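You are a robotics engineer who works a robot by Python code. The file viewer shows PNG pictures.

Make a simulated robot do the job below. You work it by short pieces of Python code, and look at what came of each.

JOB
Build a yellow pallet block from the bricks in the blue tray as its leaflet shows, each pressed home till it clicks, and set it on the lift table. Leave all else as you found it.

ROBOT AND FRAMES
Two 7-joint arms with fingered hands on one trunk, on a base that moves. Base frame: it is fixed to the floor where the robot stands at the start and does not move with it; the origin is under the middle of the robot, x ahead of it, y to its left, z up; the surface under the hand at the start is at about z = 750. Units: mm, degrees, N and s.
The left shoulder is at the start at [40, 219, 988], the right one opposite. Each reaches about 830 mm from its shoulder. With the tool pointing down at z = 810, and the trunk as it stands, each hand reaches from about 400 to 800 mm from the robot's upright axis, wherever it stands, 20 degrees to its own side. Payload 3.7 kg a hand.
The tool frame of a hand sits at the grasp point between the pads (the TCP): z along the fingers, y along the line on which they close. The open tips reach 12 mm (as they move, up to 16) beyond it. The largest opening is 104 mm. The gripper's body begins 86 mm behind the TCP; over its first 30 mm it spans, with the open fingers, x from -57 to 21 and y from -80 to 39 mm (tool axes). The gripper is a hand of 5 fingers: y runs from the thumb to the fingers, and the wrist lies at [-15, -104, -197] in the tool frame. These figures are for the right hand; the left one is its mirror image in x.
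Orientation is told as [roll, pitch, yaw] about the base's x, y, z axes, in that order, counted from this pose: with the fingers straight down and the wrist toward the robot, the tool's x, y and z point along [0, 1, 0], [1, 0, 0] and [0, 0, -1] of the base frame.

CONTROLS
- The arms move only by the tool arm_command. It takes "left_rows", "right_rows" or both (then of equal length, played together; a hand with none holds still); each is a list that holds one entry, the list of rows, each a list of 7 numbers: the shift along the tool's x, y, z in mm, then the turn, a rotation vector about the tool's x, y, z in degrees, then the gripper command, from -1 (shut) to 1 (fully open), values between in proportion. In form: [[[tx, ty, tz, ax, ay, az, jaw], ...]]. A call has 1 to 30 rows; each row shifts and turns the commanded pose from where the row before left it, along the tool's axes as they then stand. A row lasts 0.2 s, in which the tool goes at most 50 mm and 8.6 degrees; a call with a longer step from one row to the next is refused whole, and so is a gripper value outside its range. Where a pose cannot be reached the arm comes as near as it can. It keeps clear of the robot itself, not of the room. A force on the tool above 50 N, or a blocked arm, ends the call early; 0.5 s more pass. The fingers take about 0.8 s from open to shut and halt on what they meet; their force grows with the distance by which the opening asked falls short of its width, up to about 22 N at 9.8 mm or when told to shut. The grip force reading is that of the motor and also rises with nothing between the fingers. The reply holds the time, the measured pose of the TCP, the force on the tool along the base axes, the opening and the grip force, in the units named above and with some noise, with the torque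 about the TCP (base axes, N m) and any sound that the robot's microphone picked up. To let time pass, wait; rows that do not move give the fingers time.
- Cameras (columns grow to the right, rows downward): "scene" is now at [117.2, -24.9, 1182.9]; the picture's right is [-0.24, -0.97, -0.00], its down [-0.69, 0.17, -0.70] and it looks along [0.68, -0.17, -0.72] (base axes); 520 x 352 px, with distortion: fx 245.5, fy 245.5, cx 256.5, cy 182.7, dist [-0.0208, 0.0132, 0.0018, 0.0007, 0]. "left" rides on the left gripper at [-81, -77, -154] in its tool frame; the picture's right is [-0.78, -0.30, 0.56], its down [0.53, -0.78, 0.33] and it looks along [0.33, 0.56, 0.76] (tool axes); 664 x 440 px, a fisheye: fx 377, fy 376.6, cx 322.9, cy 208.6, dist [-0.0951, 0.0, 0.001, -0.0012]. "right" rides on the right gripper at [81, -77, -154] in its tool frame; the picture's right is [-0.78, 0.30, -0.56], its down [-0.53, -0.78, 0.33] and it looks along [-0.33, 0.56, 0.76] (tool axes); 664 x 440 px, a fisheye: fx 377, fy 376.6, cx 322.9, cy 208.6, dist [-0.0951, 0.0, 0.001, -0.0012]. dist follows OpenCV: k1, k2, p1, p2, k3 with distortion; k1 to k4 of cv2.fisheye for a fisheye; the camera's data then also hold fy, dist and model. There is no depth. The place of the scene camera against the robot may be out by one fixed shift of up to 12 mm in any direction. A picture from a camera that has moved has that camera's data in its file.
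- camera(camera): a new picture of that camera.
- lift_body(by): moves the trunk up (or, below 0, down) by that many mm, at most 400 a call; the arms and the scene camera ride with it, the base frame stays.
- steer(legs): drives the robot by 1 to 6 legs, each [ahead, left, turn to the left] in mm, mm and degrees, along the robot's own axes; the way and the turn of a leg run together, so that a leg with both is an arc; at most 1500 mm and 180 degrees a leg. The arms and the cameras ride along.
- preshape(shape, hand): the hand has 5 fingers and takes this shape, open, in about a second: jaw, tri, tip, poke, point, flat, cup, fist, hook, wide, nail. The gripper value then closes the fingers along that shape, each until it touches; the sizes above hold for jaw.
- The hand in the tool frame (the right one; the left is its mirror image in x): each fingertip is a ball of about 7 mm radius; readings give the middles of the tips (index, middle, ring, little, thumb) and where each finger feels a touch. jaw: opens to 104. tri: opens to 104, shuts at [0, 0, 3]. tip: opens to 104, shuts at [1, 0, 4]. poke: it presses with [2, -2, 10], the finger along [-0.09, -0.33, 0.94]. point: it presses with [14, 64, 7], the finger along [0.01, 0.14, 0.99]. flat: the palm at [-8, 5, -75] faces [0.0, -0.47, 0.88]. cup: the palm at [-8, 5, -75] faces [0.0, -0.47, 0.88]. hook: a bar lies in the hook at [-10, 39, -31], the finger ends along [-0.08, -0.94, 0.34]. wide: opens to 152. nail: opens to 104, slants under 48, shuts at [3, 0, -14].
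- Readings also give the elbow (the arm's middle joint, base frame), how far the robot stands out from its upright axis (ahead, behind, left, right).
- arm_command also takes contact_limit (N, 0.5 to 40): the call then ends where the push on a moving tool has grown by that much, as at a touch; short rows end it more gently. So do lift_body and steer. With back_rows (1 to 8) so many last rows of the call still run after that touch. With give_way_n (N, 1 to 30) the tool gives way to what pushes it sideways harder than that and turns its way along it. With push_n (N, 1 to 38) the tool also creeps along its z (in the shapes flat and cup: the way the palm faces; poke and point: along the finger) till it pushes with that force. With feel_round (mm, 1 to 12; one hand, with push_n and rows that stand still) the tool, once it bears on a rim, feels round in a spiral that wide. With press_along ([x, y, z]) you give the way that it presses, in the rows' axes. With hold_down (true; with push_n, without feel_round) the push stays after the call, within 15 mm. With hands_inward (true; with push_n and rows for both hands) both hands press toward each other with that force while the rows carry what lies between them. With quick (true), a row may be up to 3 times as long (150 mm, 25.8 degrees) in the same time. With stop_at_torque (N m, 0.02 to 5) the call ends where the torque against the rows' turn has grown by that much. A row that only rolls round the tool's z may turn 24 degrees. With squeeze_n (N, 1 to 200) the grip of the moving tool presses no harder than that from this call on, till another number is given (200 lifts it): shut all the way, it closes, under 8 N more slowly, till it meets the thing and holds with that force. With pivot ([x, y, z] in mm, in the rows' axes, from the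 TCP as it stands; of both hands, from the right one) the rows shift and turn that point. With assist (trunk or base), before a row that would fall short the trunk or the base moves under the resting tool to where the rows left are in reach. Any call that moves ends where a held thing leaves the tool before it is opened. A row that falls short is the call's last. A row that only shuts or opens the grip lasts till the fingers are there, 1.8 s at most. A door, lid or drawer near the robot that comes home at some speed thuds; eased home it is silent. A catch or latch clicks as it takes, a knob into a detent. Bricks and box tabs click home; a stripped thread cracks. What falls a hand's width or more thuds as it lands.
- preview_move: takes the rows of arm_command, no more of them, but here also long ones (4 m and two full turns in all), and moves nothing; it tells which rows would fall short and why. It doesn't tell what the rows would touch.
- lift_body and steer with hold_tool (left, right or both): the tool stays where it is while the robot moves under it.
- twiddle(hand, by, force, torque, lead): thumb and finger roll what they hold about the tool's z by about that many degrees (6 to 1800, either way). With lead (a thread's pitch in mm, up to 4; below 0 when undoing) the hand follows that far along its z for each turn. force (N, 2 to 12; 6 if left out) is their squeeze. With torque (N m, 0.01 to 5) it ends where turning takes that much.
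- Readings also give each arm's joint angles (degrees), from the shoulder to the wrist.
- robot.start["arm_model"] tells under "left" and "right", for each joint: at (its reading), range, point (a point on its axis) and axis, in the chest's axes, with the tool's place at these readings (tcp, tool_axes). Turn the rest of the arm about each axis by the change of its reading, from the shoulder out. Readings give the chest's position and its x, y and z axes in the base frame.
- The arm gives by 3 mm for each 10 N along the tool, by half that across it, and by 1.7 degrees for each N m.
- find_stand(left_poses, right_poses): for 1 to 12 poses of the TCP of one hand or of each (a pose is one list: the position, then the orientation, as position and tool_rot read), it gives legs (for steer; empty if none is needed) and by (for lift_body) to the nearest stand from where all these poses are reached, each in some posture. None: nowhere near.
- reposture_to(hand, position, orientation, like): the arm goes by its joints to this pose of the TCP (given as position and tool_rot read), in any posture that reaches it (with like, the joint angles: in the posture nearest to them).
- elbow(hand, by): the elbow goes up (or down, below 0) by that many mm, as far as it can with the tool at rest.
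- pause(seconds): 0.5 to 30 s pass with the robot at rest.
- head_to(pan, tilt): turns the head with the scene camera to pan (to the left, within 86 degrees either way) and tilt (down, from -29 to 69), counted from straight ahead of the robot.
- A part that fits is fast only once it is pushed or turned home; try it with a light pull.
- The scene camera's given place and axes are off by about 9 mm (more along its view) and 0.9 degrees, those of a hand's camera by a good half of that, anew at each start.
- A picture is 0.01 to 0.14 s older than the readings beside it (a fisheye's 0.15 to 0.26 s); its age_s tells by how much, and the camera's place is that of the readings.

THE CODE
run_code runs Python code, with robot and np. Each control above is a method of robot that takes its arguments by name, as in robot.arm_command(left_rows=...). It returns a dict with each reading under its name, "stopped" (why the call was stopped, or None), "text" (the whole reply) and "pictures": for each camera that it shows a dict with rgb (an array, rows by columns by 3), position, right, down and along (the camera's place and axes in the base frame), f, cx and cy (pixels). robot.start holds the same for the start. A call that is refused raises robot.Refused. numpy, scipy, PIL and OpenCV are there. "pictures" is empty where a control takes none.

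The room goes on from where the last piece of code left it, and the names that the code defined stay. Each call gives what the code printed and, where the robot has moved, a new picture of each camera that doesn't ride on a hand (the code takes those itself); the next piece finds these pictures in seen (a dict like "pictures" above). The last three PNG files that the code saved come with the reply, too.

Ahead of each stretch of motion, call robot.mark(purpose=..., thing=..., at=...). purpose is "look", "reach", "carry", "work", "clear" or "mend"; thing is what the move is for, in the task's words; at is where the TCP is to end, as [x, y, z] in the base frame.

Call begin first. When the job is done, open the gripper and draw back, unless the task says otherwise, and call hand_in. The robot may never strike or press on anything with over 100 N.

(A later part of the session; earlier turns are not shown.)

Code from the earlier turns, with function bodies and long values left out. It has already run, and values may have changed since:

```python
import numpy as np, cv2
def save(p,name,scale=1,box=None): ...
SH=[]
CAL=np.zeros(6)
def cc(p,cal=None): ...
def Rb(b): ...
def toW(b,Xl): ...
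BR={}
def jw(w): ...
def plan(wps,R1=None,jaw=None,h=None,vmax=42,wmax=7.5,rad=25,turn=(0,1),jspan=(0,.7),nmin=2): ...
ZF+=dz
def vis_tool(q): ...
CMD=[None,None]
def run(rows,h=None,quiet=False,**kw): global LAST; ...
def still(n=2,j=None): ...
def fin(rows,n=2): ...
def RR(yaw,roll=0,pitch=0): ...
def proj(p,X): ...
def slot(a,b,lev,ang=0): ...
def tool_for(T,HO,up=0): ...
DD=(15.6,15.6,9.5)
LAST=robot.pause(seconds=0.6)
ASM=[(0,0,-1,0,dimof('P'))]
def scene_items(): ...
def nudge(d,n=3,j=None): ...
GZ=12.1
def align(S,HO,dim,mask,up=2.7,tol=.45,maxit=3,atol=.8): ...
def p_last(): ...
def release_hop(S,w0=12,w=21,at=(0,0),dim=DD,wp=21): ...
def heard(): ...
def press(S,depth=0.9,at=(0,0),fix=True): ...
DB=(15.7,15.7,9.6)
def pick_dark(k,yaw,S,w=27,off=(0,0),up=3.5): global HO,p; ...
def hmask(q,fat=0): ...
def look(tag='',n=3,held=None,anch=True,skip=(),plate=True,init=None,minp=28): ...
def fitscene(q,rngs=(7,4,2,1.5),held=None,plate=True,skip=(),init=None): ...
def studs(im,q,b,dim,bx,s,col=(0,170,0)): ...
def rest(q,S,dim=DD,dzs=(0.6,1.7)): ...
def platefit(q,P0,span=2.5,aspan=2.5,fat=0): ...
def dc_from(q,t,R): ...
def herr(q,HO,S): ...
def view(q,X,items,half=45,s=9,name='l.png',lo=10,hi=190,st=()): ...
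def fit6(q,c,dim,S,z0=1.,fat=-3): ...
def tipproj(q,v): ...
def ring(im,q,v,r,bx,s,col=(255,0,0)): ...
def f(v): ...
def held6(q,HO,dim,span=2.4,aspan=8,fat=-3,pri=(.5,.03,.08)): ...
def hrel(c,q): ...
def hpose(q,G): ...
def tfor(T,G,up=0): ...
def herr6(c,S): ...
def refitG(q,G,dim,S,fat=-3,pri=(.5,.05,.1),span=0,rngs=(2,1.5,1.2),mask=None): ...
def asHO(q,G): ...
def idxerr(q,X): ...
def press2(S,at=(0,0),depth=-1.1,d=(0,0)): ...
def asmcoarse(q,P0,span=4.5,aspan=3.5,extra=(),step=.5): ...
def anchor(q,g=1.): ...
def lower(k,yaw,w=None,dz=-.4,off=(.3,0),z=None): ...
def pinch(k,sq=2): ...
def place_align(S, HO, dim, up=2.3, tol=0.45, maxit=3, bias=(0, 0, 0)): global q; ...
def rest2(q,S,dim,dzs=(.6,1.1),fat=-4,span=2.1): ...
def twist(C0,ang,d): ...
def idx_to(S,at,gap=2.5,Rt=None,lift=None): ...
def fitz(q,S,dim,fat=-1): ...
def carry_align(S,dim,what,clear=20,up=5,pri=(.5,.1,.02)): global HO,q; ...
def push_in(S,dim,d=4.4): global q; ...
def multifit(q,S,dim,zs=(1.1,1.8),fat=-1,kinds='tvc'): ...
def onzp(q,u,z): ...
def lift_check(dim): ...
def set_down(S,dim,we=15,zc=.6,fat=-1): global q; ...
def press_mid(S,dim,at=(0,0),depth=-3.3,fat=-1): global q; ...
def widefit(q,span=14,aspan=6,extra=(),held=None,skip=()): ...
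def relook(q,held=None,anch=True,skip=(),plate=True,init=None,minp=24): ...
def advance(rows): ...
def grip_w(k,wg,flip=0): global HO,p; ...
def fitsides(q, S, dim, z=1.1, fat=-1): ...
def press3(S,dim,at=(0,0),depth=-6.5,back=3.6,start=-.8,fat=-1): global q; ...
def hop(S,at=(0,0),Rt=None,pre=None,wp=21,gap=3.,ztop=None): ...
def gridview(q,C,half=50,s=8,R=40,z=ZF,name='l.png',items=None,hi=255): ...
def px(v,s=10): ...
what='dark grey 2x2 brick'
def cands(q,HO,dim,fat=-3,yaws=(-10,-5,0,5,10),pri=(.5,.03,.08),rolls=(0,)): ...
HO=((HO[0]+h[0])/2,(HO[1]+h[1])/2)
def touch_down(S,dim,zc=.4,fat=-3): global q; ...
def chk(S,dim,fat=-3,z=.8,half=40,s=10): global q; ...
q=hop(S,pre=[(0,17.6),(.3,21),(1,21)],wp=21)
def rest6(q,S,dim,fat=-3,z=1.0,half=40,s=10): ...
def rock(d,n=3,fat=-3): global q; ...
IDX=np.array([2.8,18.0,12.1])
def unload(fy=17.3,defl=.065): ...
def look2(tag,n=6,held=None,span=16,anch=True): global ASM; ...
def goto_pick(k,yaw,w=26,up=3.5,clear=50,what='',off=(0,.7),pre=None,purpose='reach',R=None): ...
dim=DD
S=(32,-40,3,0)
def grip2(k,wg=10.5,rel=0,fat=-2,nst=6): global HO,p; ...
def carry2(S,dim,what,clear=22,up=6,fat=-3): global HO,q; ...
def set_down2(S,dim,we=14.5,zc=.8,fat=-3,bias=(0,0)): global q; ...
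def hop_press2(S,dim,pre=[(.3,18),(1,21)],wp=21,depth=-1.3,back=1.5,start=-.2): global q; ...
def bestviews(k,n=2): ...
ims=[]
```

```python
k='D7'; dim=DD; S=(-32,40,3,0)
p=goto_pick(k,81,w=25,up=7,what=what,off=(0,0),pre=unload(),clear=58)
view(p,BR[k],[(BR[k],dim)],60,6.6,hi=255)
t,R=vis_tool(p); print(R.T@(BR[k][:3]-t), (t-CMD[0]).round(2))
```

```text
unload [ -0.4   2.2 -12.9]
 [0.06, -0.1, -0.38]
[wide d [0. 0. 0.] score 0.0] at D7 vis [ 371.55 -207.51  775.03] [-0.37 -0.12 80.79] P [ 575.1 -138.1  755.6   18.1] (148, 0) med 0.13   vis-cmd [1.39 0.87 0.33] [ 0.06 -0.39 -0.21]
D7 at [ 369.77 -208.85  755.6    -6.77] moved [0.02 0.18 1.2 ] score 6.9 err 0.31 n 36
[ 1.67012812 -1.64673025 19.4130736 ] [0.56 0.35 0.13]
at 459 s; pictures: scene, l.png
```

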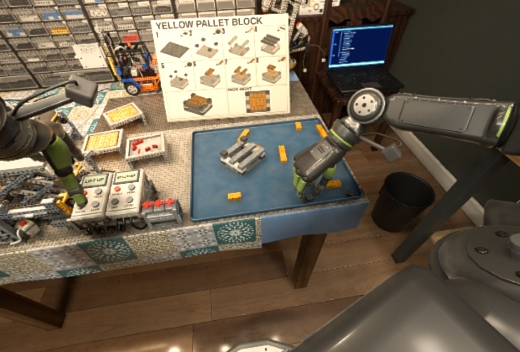

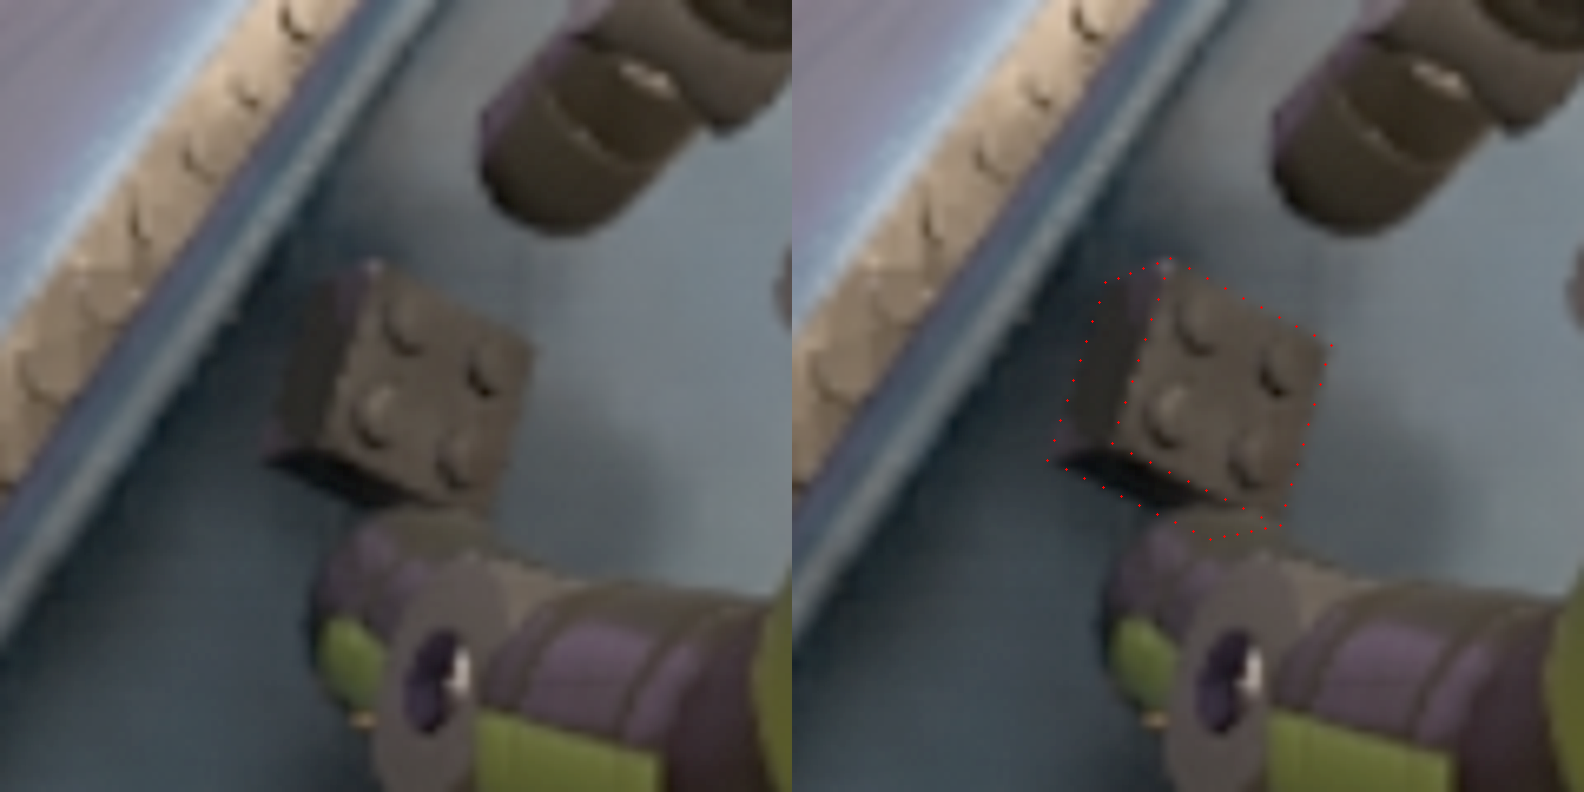

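```python
lower(k,82,dz=-1.2,off=(.5,-.9)); print(LAST['right_mean force'],LAST.get('right_touch'))
c=grip2(k,rel=90)
```

```text
[0.15, -0.17, 2.68] [[2.8, 21.0, 12.6], None, None, None, None]
t 463.1 p [368.4, -205.9, 764.3] [0.1, 0.1, 82.4] F [0.0, 0.2, 0.5] T [-0.03, -0.03, 0.0] w 18.3 g 17.4 idx [0.7, 13.0, 3.3] th [0.2, -11.9, 1.9]   {'mean force': [0.21, 0.22, 0.66], 'touch': [[1.6, 9.2, 1.9], None, None, None, [0.4, -6.4, 2.2]]}
g vis [ 370.54 -207.59  767.28] [ 0.06  0.17 82.11] plate d [0. 0. 0.] n (95, 0) med 0.07 (plate kept)
grip [ 0.3   0.93 11.68] 3.3 0.23 18
at 463 s; pictures: scene, r.png
```

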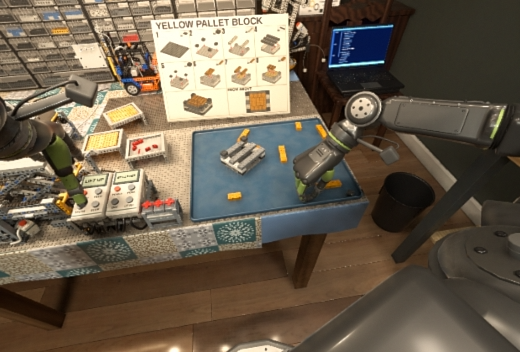

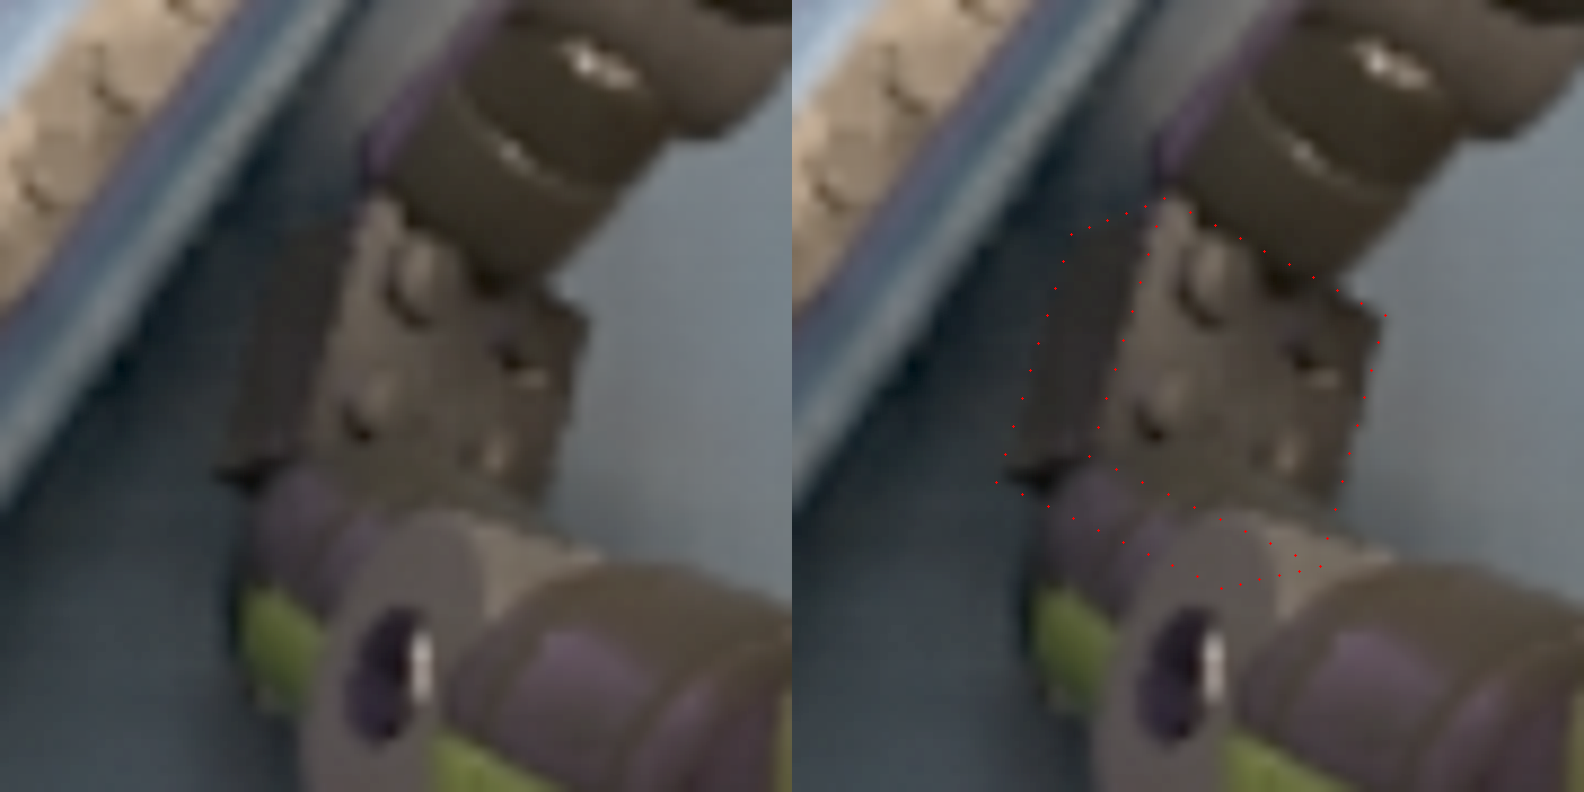

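```python
robot.mark(purpose='carry',thing=what,at=[round(x) for x in tool_for(slot(*S),HO,0)[0]])
run(still(2)+[nudge([0,0,2.5],0)[0],nudge([0,0,5],0)[0]]+still(2),squeeze_n=6)
p=look('lift',8,(HO,dim),anch=False,plate=False)
c,h=held6(p,HO,dim,span=2.4,aspan=8,fat=-3); view(p,c,[(c,dim)],45,8.8,hi=255)
```

```text
t 464.6 p [368.6, -205.2, 772.1] [0.1, 0.1, 82.4] F [0.3, 0.2, -0.2] T [-0.01, -0.05, -0.01] w 16.3 g 6.3 idx [0.9, 14.9, 2.5] th [0.3, -13.1, 1.2]   {'mean force': [0.28, 0.6, -0.07], 'touch': [[1.7, 8.7, 2.9], None, None, None, [0.2, -7.2, 2.3]]}
lift vis [ 370.07 -206.85  773.79] [ 0.05  0.33 82.14] plate d [0. 0. 0.] n (112, 0) med 0.13 (plate kept)
held [ 0.28  0.47 11.5 ] 0.4 tilt [-2.  2.] e 0.13 n 22
at 465 s; pictures: scene, l.png
```

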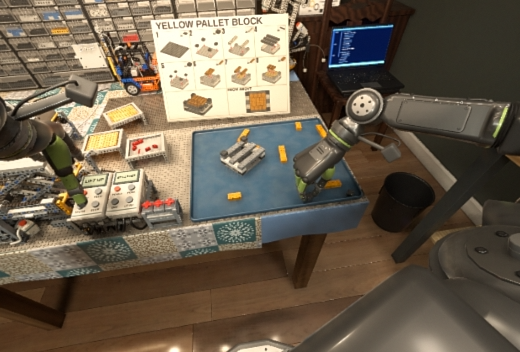

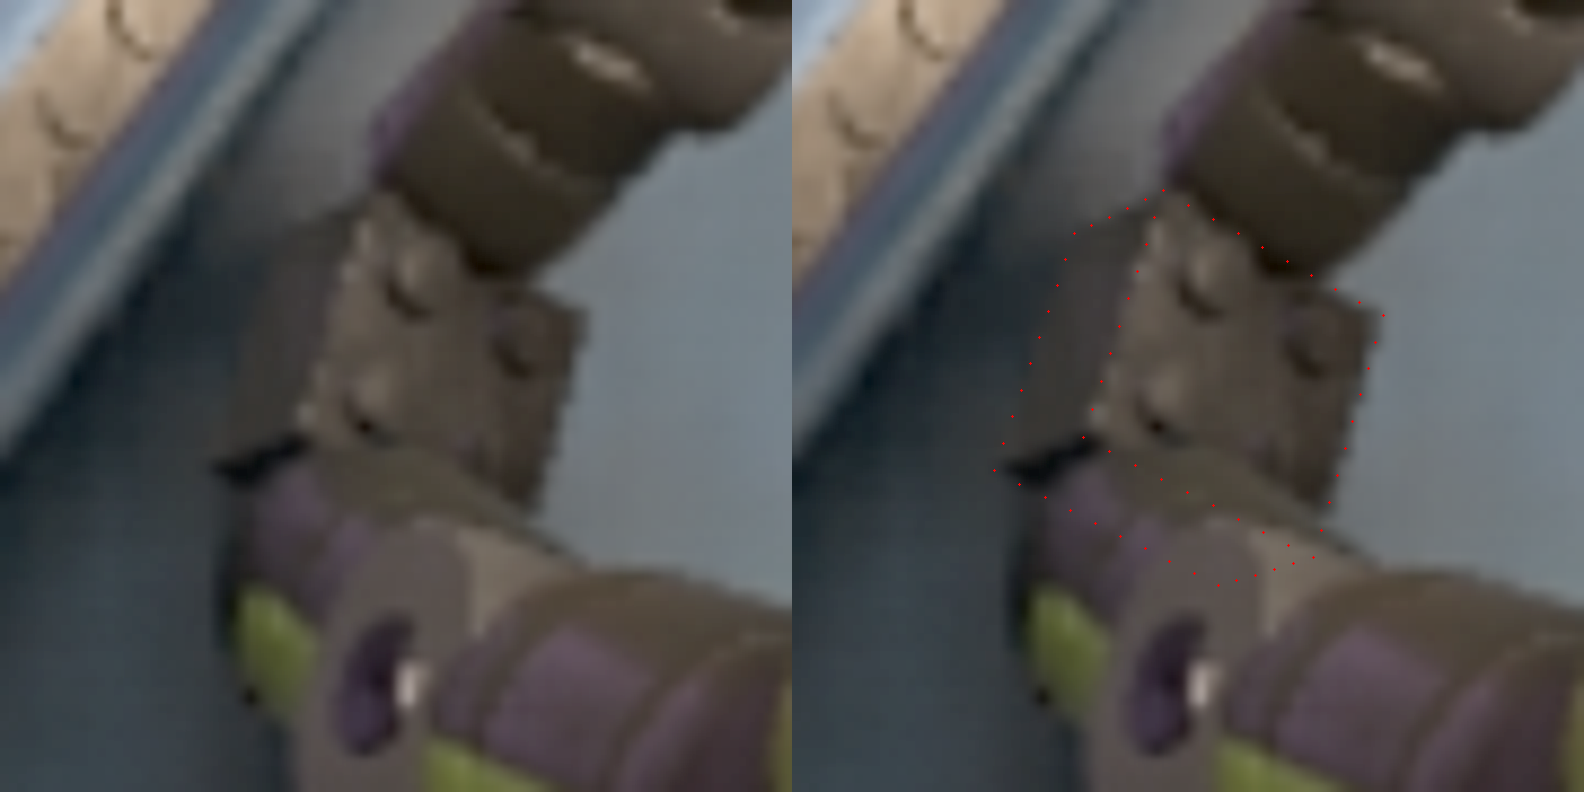

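```python
HO=h
c=carry2(S,dim,what,up=7)
```

```text
t 469.0 p [529.2, -107.0, 803.5] [0.1, 0.1, 18.3] F [-0.5, -0.2, -0.3] T [0.01, 0.0, -0.01] w 16.1 g 5.9 idx [0.2, 13.1, 3.0] th [0.3, -13.1, 1.2]   {'mean force': [-0.22, 0.2, 0.04], 'touch': [[1.9, 8.4, 3.4], None, None, None, [-0.7, -6.3, 3.7]]}
[wide d [ 1.1 -0.3  1. ] score 8.1] hover vis [ 531.25 -111.7   804.77] [ 0.1   0.17 18.09] plate d [-0.27  0.07 -0.27] n (126, 335) med 0.13   vis-cmd [-0.63 -1.22 -1.32] [0.05 0.2  0.38]
held [ 0.1   0.02 11.47] 0.4 tilt [-2.8  3.2] e 0.11 n 22
[-1.67 -0.24  5.7  -0.32 -2.84  3.19]
al vis [ 532.53 -110.47  801.87] [ 0.07  0.14 18.08] plate d [-0.13 -0.04 -0.04] n (121, 319) med 0.13   vis-cmd [-0.21  0.47  0.1 ] [-0.01  0.    0.07]
   err [ 0.05  0.48  2.8  -0.28] [0.4, 0.07, -0.1] 
held [ 0.77 -0.11 11.54] -1.1 tilt [-0.9  5. ] e 0.13 n 24
[-0.08  1.15  2.73 -1.84 -0.9   4.97]
at 470 s; pictures: scene, l.png
```

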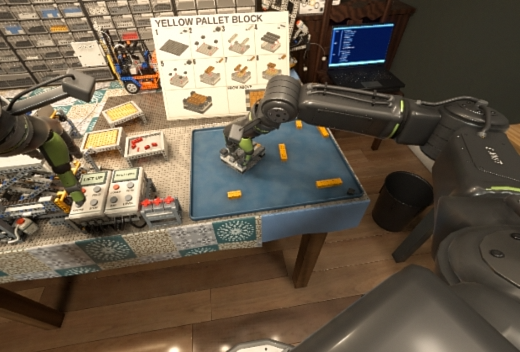

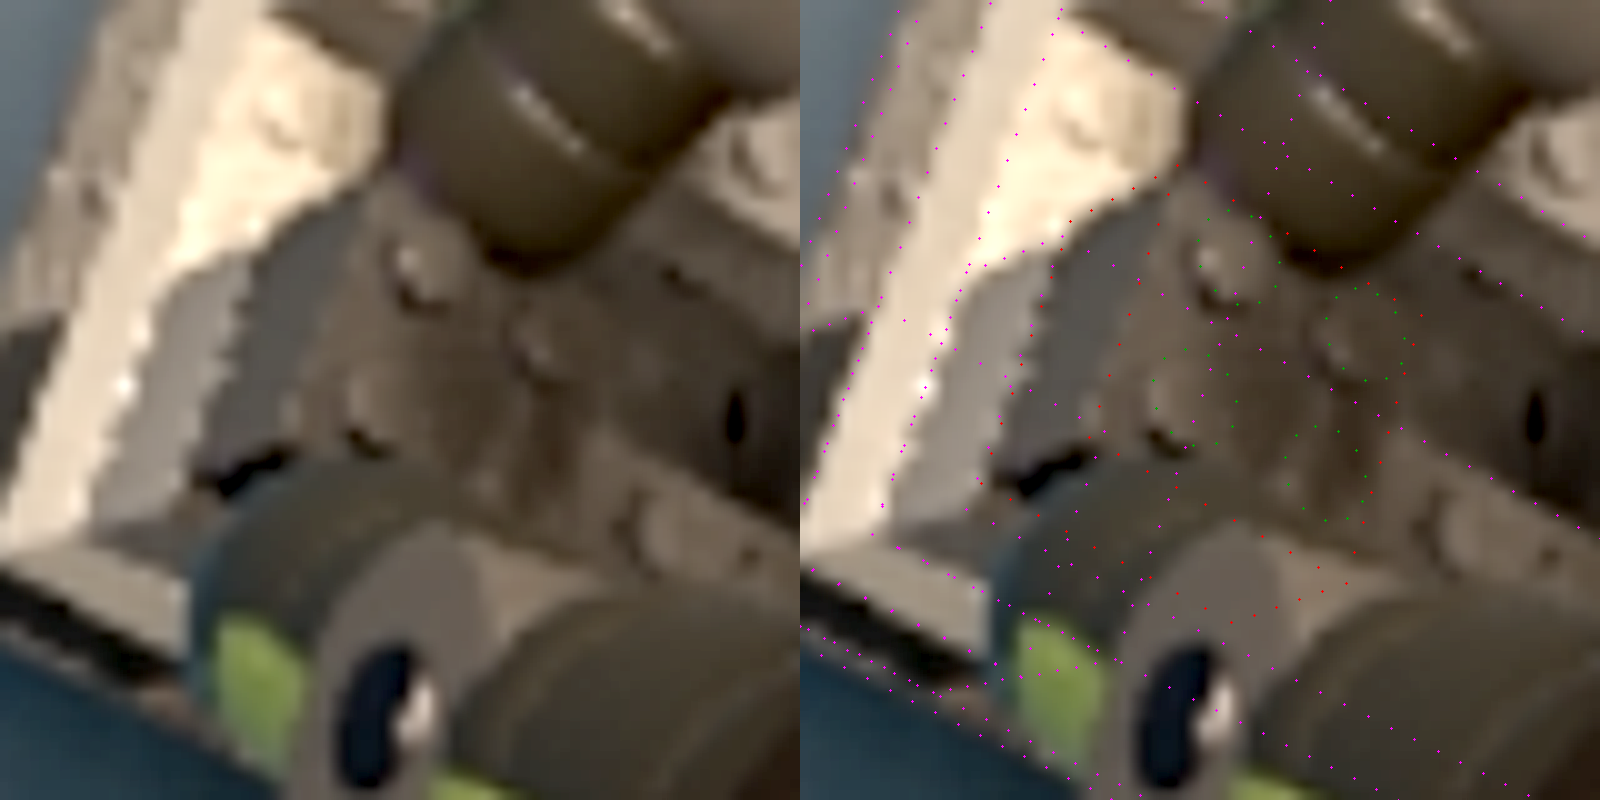

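```python
c=set_down2(S,dim,we=15,bias=(.15,0)); c2=rest6(q,S,dim); print(LAST['right_fingertips'][0],LAST['right_fingertips'][4],LAST['right_gripper_width'])
```

```text
chk vis [ 533.36 -111.3   800.05] [ 0.1   0.2  18.09] plate d [ 0.05 -0.04  0.04] n (119, 310) med 0.11 
F [-0.52, 0.55, 1.75] hand err [ 0.48 -0.15  0.94 -1.1 ] 0.0 [[1.1, 7.6, 3.9], None, None, None, [0.6, -8.6, 3.0]]
held [ 0.38  0.53 10.94] -1.3 tilt [-3.3  0.1] e 0.17 n 26
   brick [ 1.06 -0.21  1.5  -2.08 -3.31  0.07]
  rest6 [ 1.11 -0.17  1.47 -1.82 -2.33 -0.06] e 0.14 n 26
[1.4, 14.1, 3.5] [0.9, -15.5, 2.2] 13.3
at 472 s; pictures: scene, l.png
```

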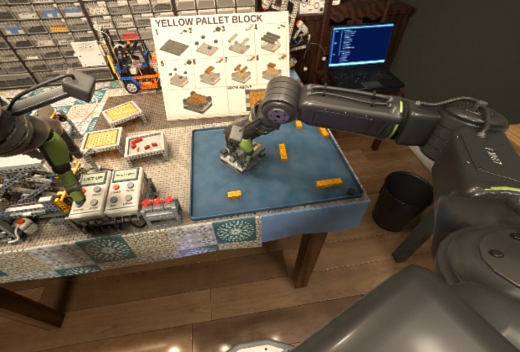

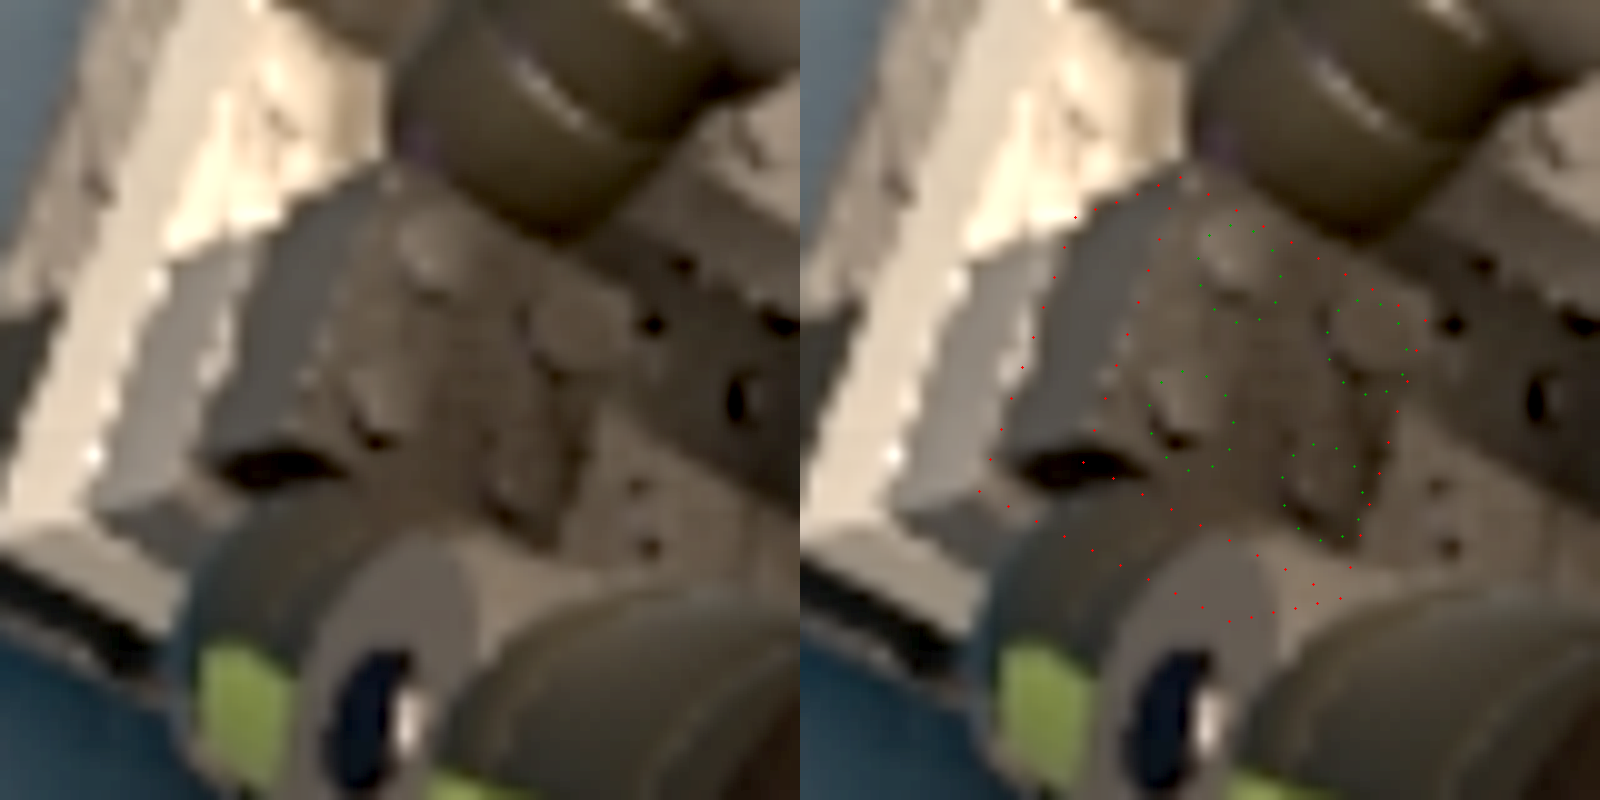

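```python
robot.mark(purpose='work',thing=what,at=[round(x) for x in CMD[0]])
print(Rb(BR['P']).T@(CMD[0]-q['vt']))
run(nudge(Rb(BR['P'])@[-1.15,.1,0],4),quiet=True)
c=chk(S,dim); c2=rest6(q,S,dim)
```

```text
[-0.37884052  0.35509335 -0.13819085]
chk vis [ 532.44 -111.32  798.96] [ 0.1   0.2  18.09] plate d [0.04 0.06 0.01] n (122, 303) med 0.11 
F [0.07, 0.12, -0.02] hand err [-0.45  0.08 -0.14 -1.1 ] 3.1 [[-0.4, 9.1, 2.7], None, None, None, [-0.3, -7.2, 3.6]]
held [-0.38  2.41 11.24] 3.5 tilt [-3.3 -1.8] e 0.22 n 26
   brick [ 2.   -0.78  0.11  2.72 -3.34 -1.79]
  rest6 [ 1.28 -0.21  0.98 -0.24 -2.79  2.72] e 0.10 n 26
at 473 s; pictures: scene, l.png
```

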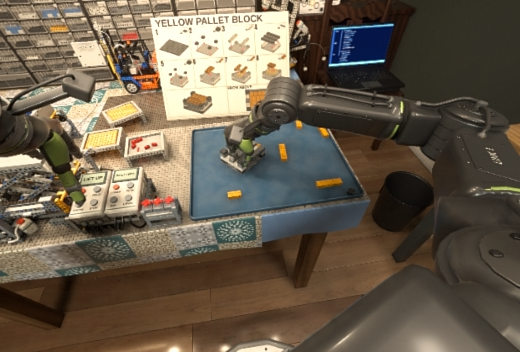

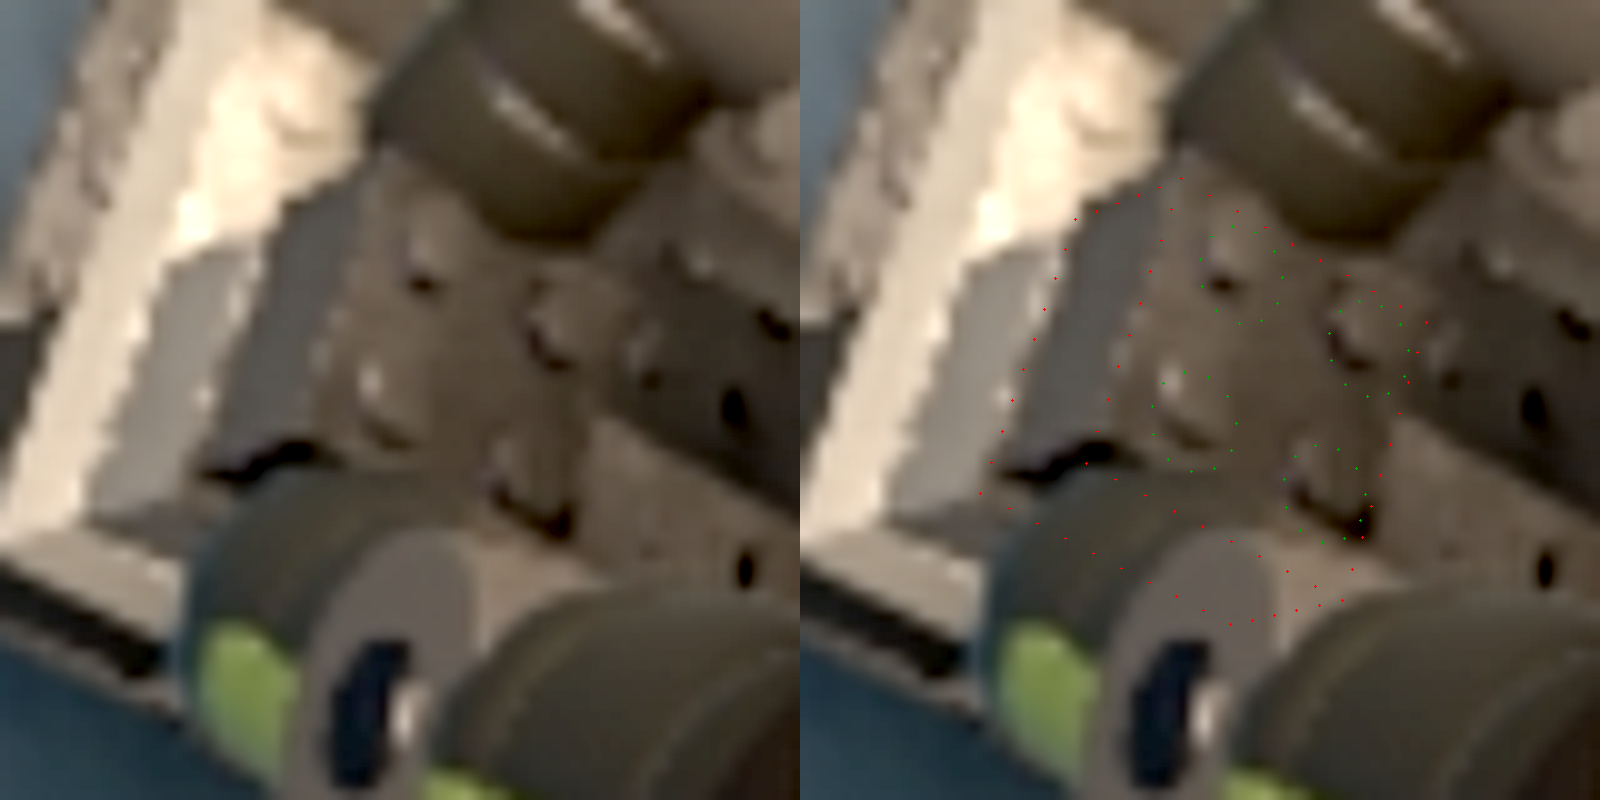

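```python
print(Rb(BR['P']).T@(CMD[0]-q['vt']),LAST['right_fingertips'][0],LAST['right_fingertips'][4],LAST['right_gripper_width'])
run(nudge(Rb(BR['P'])@[-1.1,0,0],4))
c=chk(S,dim); c2=rest6(q,S,dim)
```

```text
[-0.65430848  0.18675066  0.94468277] [0.3, 13.8, 3.8] [0.7, -12.9, 3.5] 15.3
t 474.8 p [530.0, -107.8, 798.2] [0.1, 0.1, 18.3] F [0.1, 0.2, 0.3] T [-0.02, 0.01, -0.03] w 13.8 g 0.7 idx [0.1, 15.2, 3.6] th [0.3, -14.1, 3.4]   {'mean force': [0.1, 0.26, 0.14], 'touch': [[-1.0, 9.6, 3.6], None, None, None, [0.2, -6.9, 3.9]]}
chk vis [ 531.01 -111.9   799.11] [ 0.13  0.19 18.1 ] plate d [-0.56  0.01  0.36] n (124, 310) med 0.13 
F [0.1, 0.26, 0.14] hand err [-1.22  0.01  0.01 -1.45] 0.7 [[-1.0, 9.6, 3.6], None, None, None, [0.2, -6.9, 3.9]]
held [ 0.22  1.48 10.26] 0.5 tilt [-1.3 -0.3] e 0.28 n 27
   brick [ 0.31 -0.24  1.25 -0.62 -1.32 -0.3 ]
  rest6 [ 0.19 -0.12  1.31 -0.86 -1.06 -0.12] e 0.22 n 26
at 475 s; pictures: scene, l.png
```

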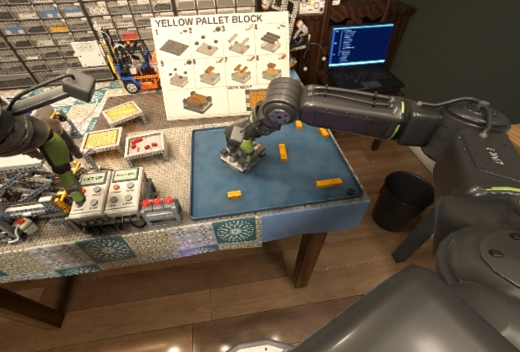

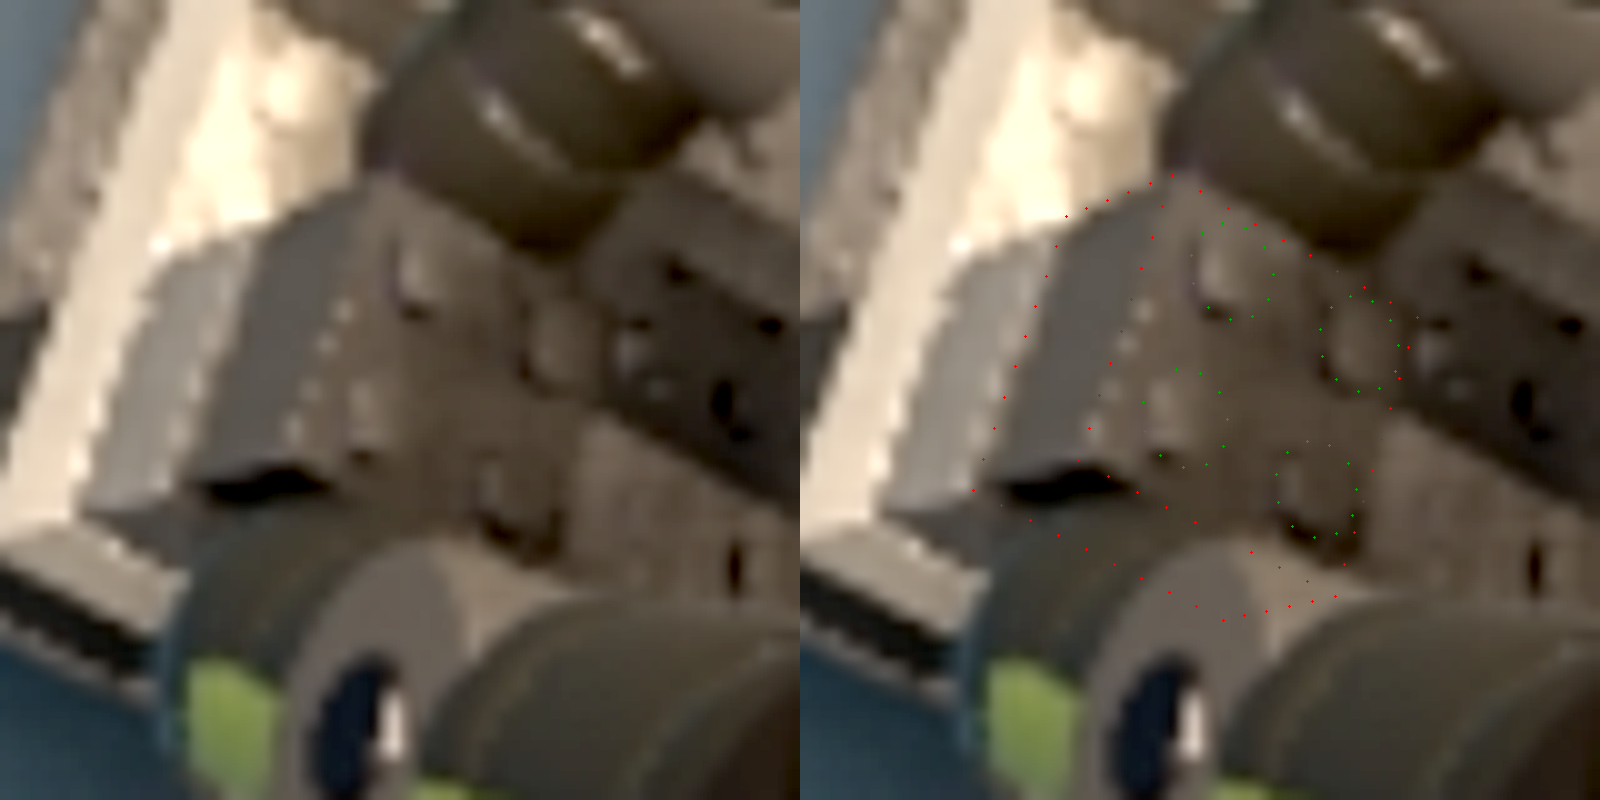

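```python
ok=hop_press2(S,dim,pre=[(0,18.2),(.5,21),(1,21)])
```

```text
t 477.7 p [513.2, -114.9, 811.7] [0.1, 0.1, 18.3] F [-0.6, 0.1, 1.1] T [0.01, 0.0, 0.01] w 22.9 g 0.0 idx [0.2, 17.8, 4.2] th [0.0, -17.6, 3.5]   {'mean force': [-0.3, 0.19, 0.07]}
hop vis [ 514.8  -118.7   813.08] [ 0.01  0.06 18.1 ] plate d [-0.14 -0.03 -0.09] n (128, 412) med 0.12   vis-cmd [-0.93  0.66 -0.96] [-0.04 -0.1   0.03]
  rest6 [ 0.13 -0.18  1.   -0.59  0.09 -1.04] e 0.16 n 33
idx [-0.57  0.85  3.77]
t 480.1 p [515.0, -114.5, 807.4] [0.1, -1.7, 18.3] F [-0.9, -1.6, 20.3] T [0.12, -0.35, -0.01] w 20.7 g 0.1 idx [-0.1, 16.4, 4.1] th [0.0, -17.6, 3.5]  ['heard: click'] {'mean force': [0.22, -1.14, 20.53], 'touch': [[2.6, 17.6, 12.1], None, None, None, None]}
click True
pressed vis [ 517.4  -118.82  807.92] [ 0.02 -1.67 18.09] plate d [0.03 0.01 0.02] n (122, 405) med 0.13 
  fitz z 0.17 tilt [-1.55 -1.7 ] e 0.12 40
  contact [ 1.79 -0.3  -0.87]
at 480 s; pictures: scene, l.png
```

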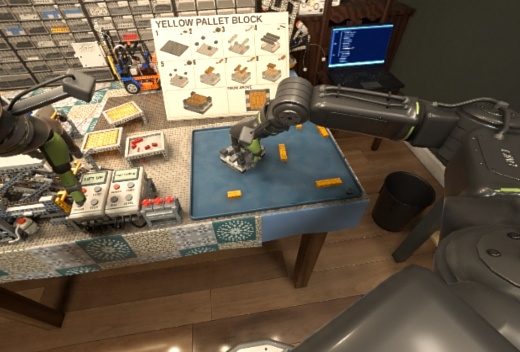

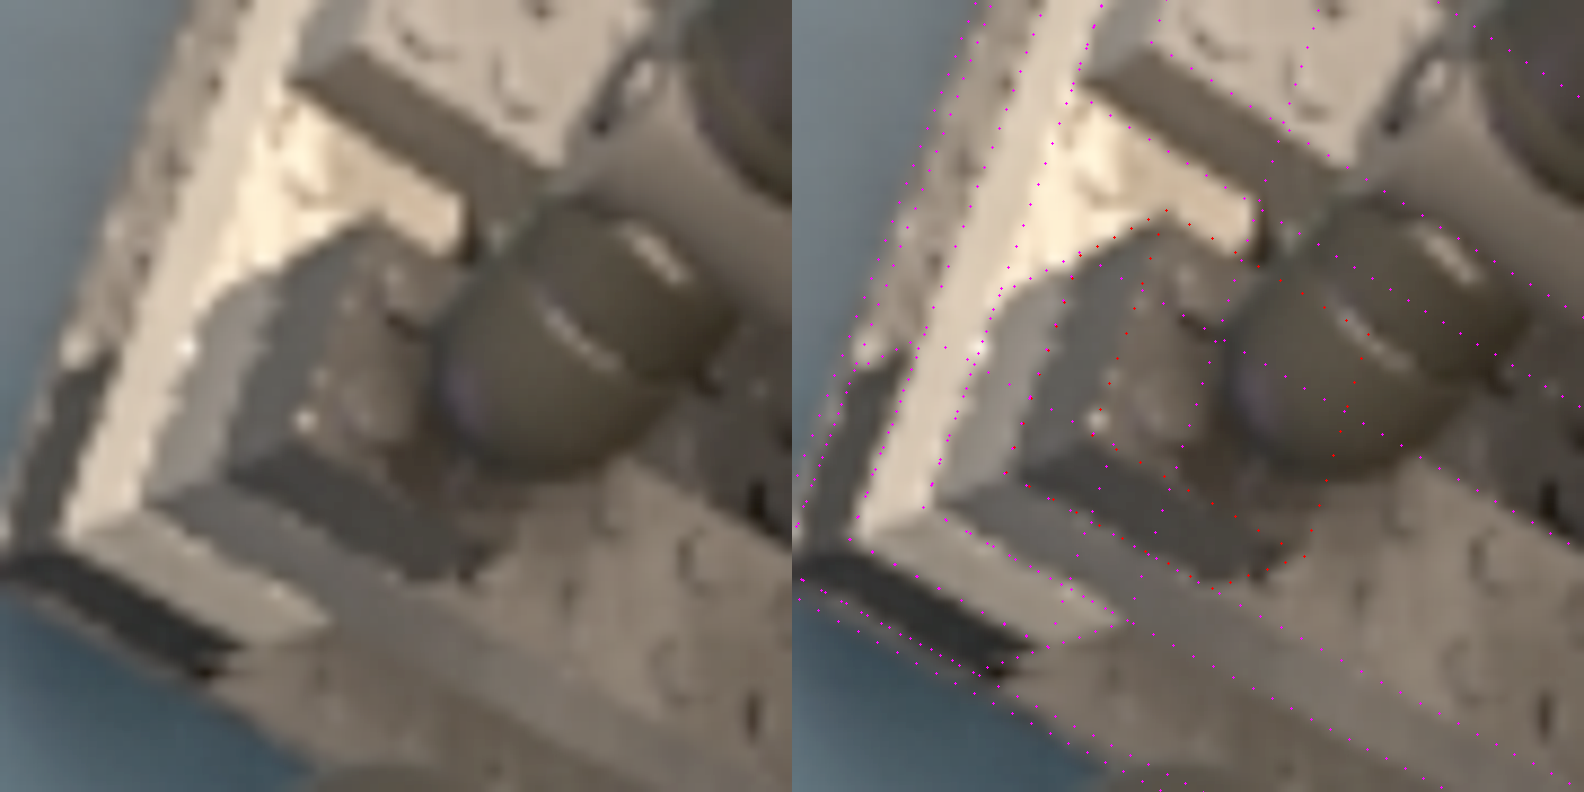

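```python
ASM.append((-32,40,3,0,DB))
k='D8'; dim=DD; S=(-32,-40,3,0)
p=goto_pick(k,48,w=24,up=13,what=what,off=(.7,-1.9),pre=unload(),clear=58)
t,R=vis_tool(p); print(R.T@(BR[k][:3]-t), (t-CMD[0]).round(2),p['ft'][[0,4]])
save(gridview(p,BR[k],60,8,items=[(BR[k],DD)]),'l.png')
```

```text
unload [ -0.1   2.3 -12.5]
 [0.18, -0.15, -0.02]
[wide d [ 2.9 -0.  -1.1] score 6.9] at D8 vis [ 331.39 -299.54  780.56] [ 0.18  0.32 47.64] P [ 579.1 -137.5  755.6   17.3] (173, 660) med 0.25   vis-cmd [ 0.68  1.5  -0.14] [-0.12  0.35 -0.37]
D8 at [ 328.2  -302.39  755.6    25.95] moved [-0.03 -0.08 -0.39] score 7.9 err 0.17 n 34
[ 0.36431261 -4.1115123  24.9860148 ] [ 0.27  0.6  -0.06] [[  0.   19.    4.2]
 [  0.3 -20.    3.1]]
at 484 s; pictures: scene, l.png
```

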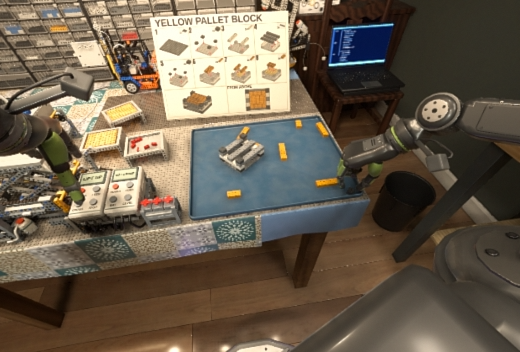

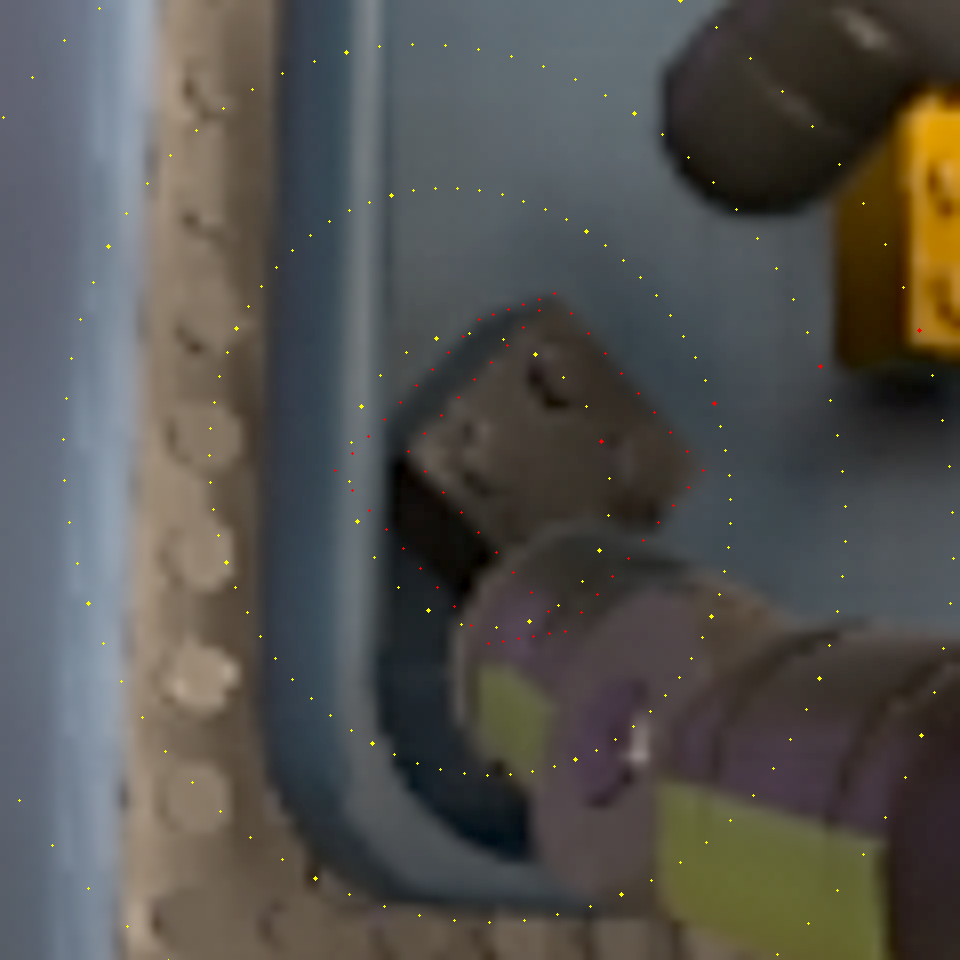

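```python
pc=cc(p,CAL+p['dc']); u=proj(pc,np.array([*BR[k][:2],ZF])).round().astype(int); o=np.array([u[0]-60,u[1]-60])
pts=[(388,50),(388,300),(385,500),(380,650),(392,730),(420,790),(470,840),(520,858)]
for z in (7,10):
    W=np.array([onzp(p,px(v,8),ZF+z) for v in pts]); L=(W-BR[k][:3])@RR(48)
    print(z,L[:,:2].round(1).tolist())
    n1=np.array([np.cos(np.radians(158.7)),np.sin(np.radians(158.7))]); n2=np.array([n1[1]*-1,n1[0]])
    print('  front',((W[:,:2]-BR[k][:2])@n1).round(1),'right',((W[:,:2]-BR[k][:2])@n2).round(1))
```

```text
7 [[20.1, 20.4], [13.9, 5.1], [9.3, -7.0], [6.1, -16.1], [3.5, -20.5], [0.3, -23.3], [-4.1, -24.9], [-7.9, -24.6]]
  front [11.6 11.2 11.2 11.4 10.5  8.5  4.9  1.3] right [-26.2  -9.6   3.3  12.9  17.9  21.7  24.8  25.8]
10 [[21.2, 18.8], [15.1, 3.8], [10.7, -8.1], [7.5, -17.0], [5.0, -21.3], [1.8, -24.1], [-2.5, -25.7], [-6.2, -25.4]]
  front [13.2 12.8 12.8 13.  12.2 10.2  6.7  3.1] right [-25.1  -8.9   3.8  13.2  18.2  21.9  24.9  25.9]
at 484 s; pictures: none, as the robot has not moved
```

```python
b=BR[k]; R=RR(48); tp=np.array([b[0],b[1],ZF+GZ-.9])-R@np.array([1.6,-3.2,0])-np.array([.27,.6,0]); c0=CMD[0].copy()
rows=fin(plan([[tp[0],tp[1],c0[2]-2],tp],R,vmax=3,wmax=4,rad=1,turn=(0,.6)),3)
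run(rows,contact_limit=3.5)
q=look('low',8,anch=False); t,R=vis_tool(q); print(R.T@(BR[k][:3]-t))
view(q,BR[k],[(BR[k],dim)],50,8,hi=255)
```

```text
t 486.9 p [328.8, -299.7, 766.8] [0.1, 0.1, 48.4] F [0.7, 0.5, 2.0] T [-0.06, 0.02, 0.05] w 25.2 g 0.1 idx [-0.2, 19.1, 2.9] th [0.3, -20.0, 3.1]   {'mean force': [0.66, -0.22, 2.35], 'touch': [None, None, None, None, [4.0, -23.5, 10.2]]}
low vis [ 329.79 -301.6   768.68] [ 0.21  0.35 48.09] plate d [-0.5  -0.07  0.01] n (154, 681) med 0.26 
[ 0.60784333 -1.57147992 13.0922509 ]
at 487 s; pictures: scene, l.png
```

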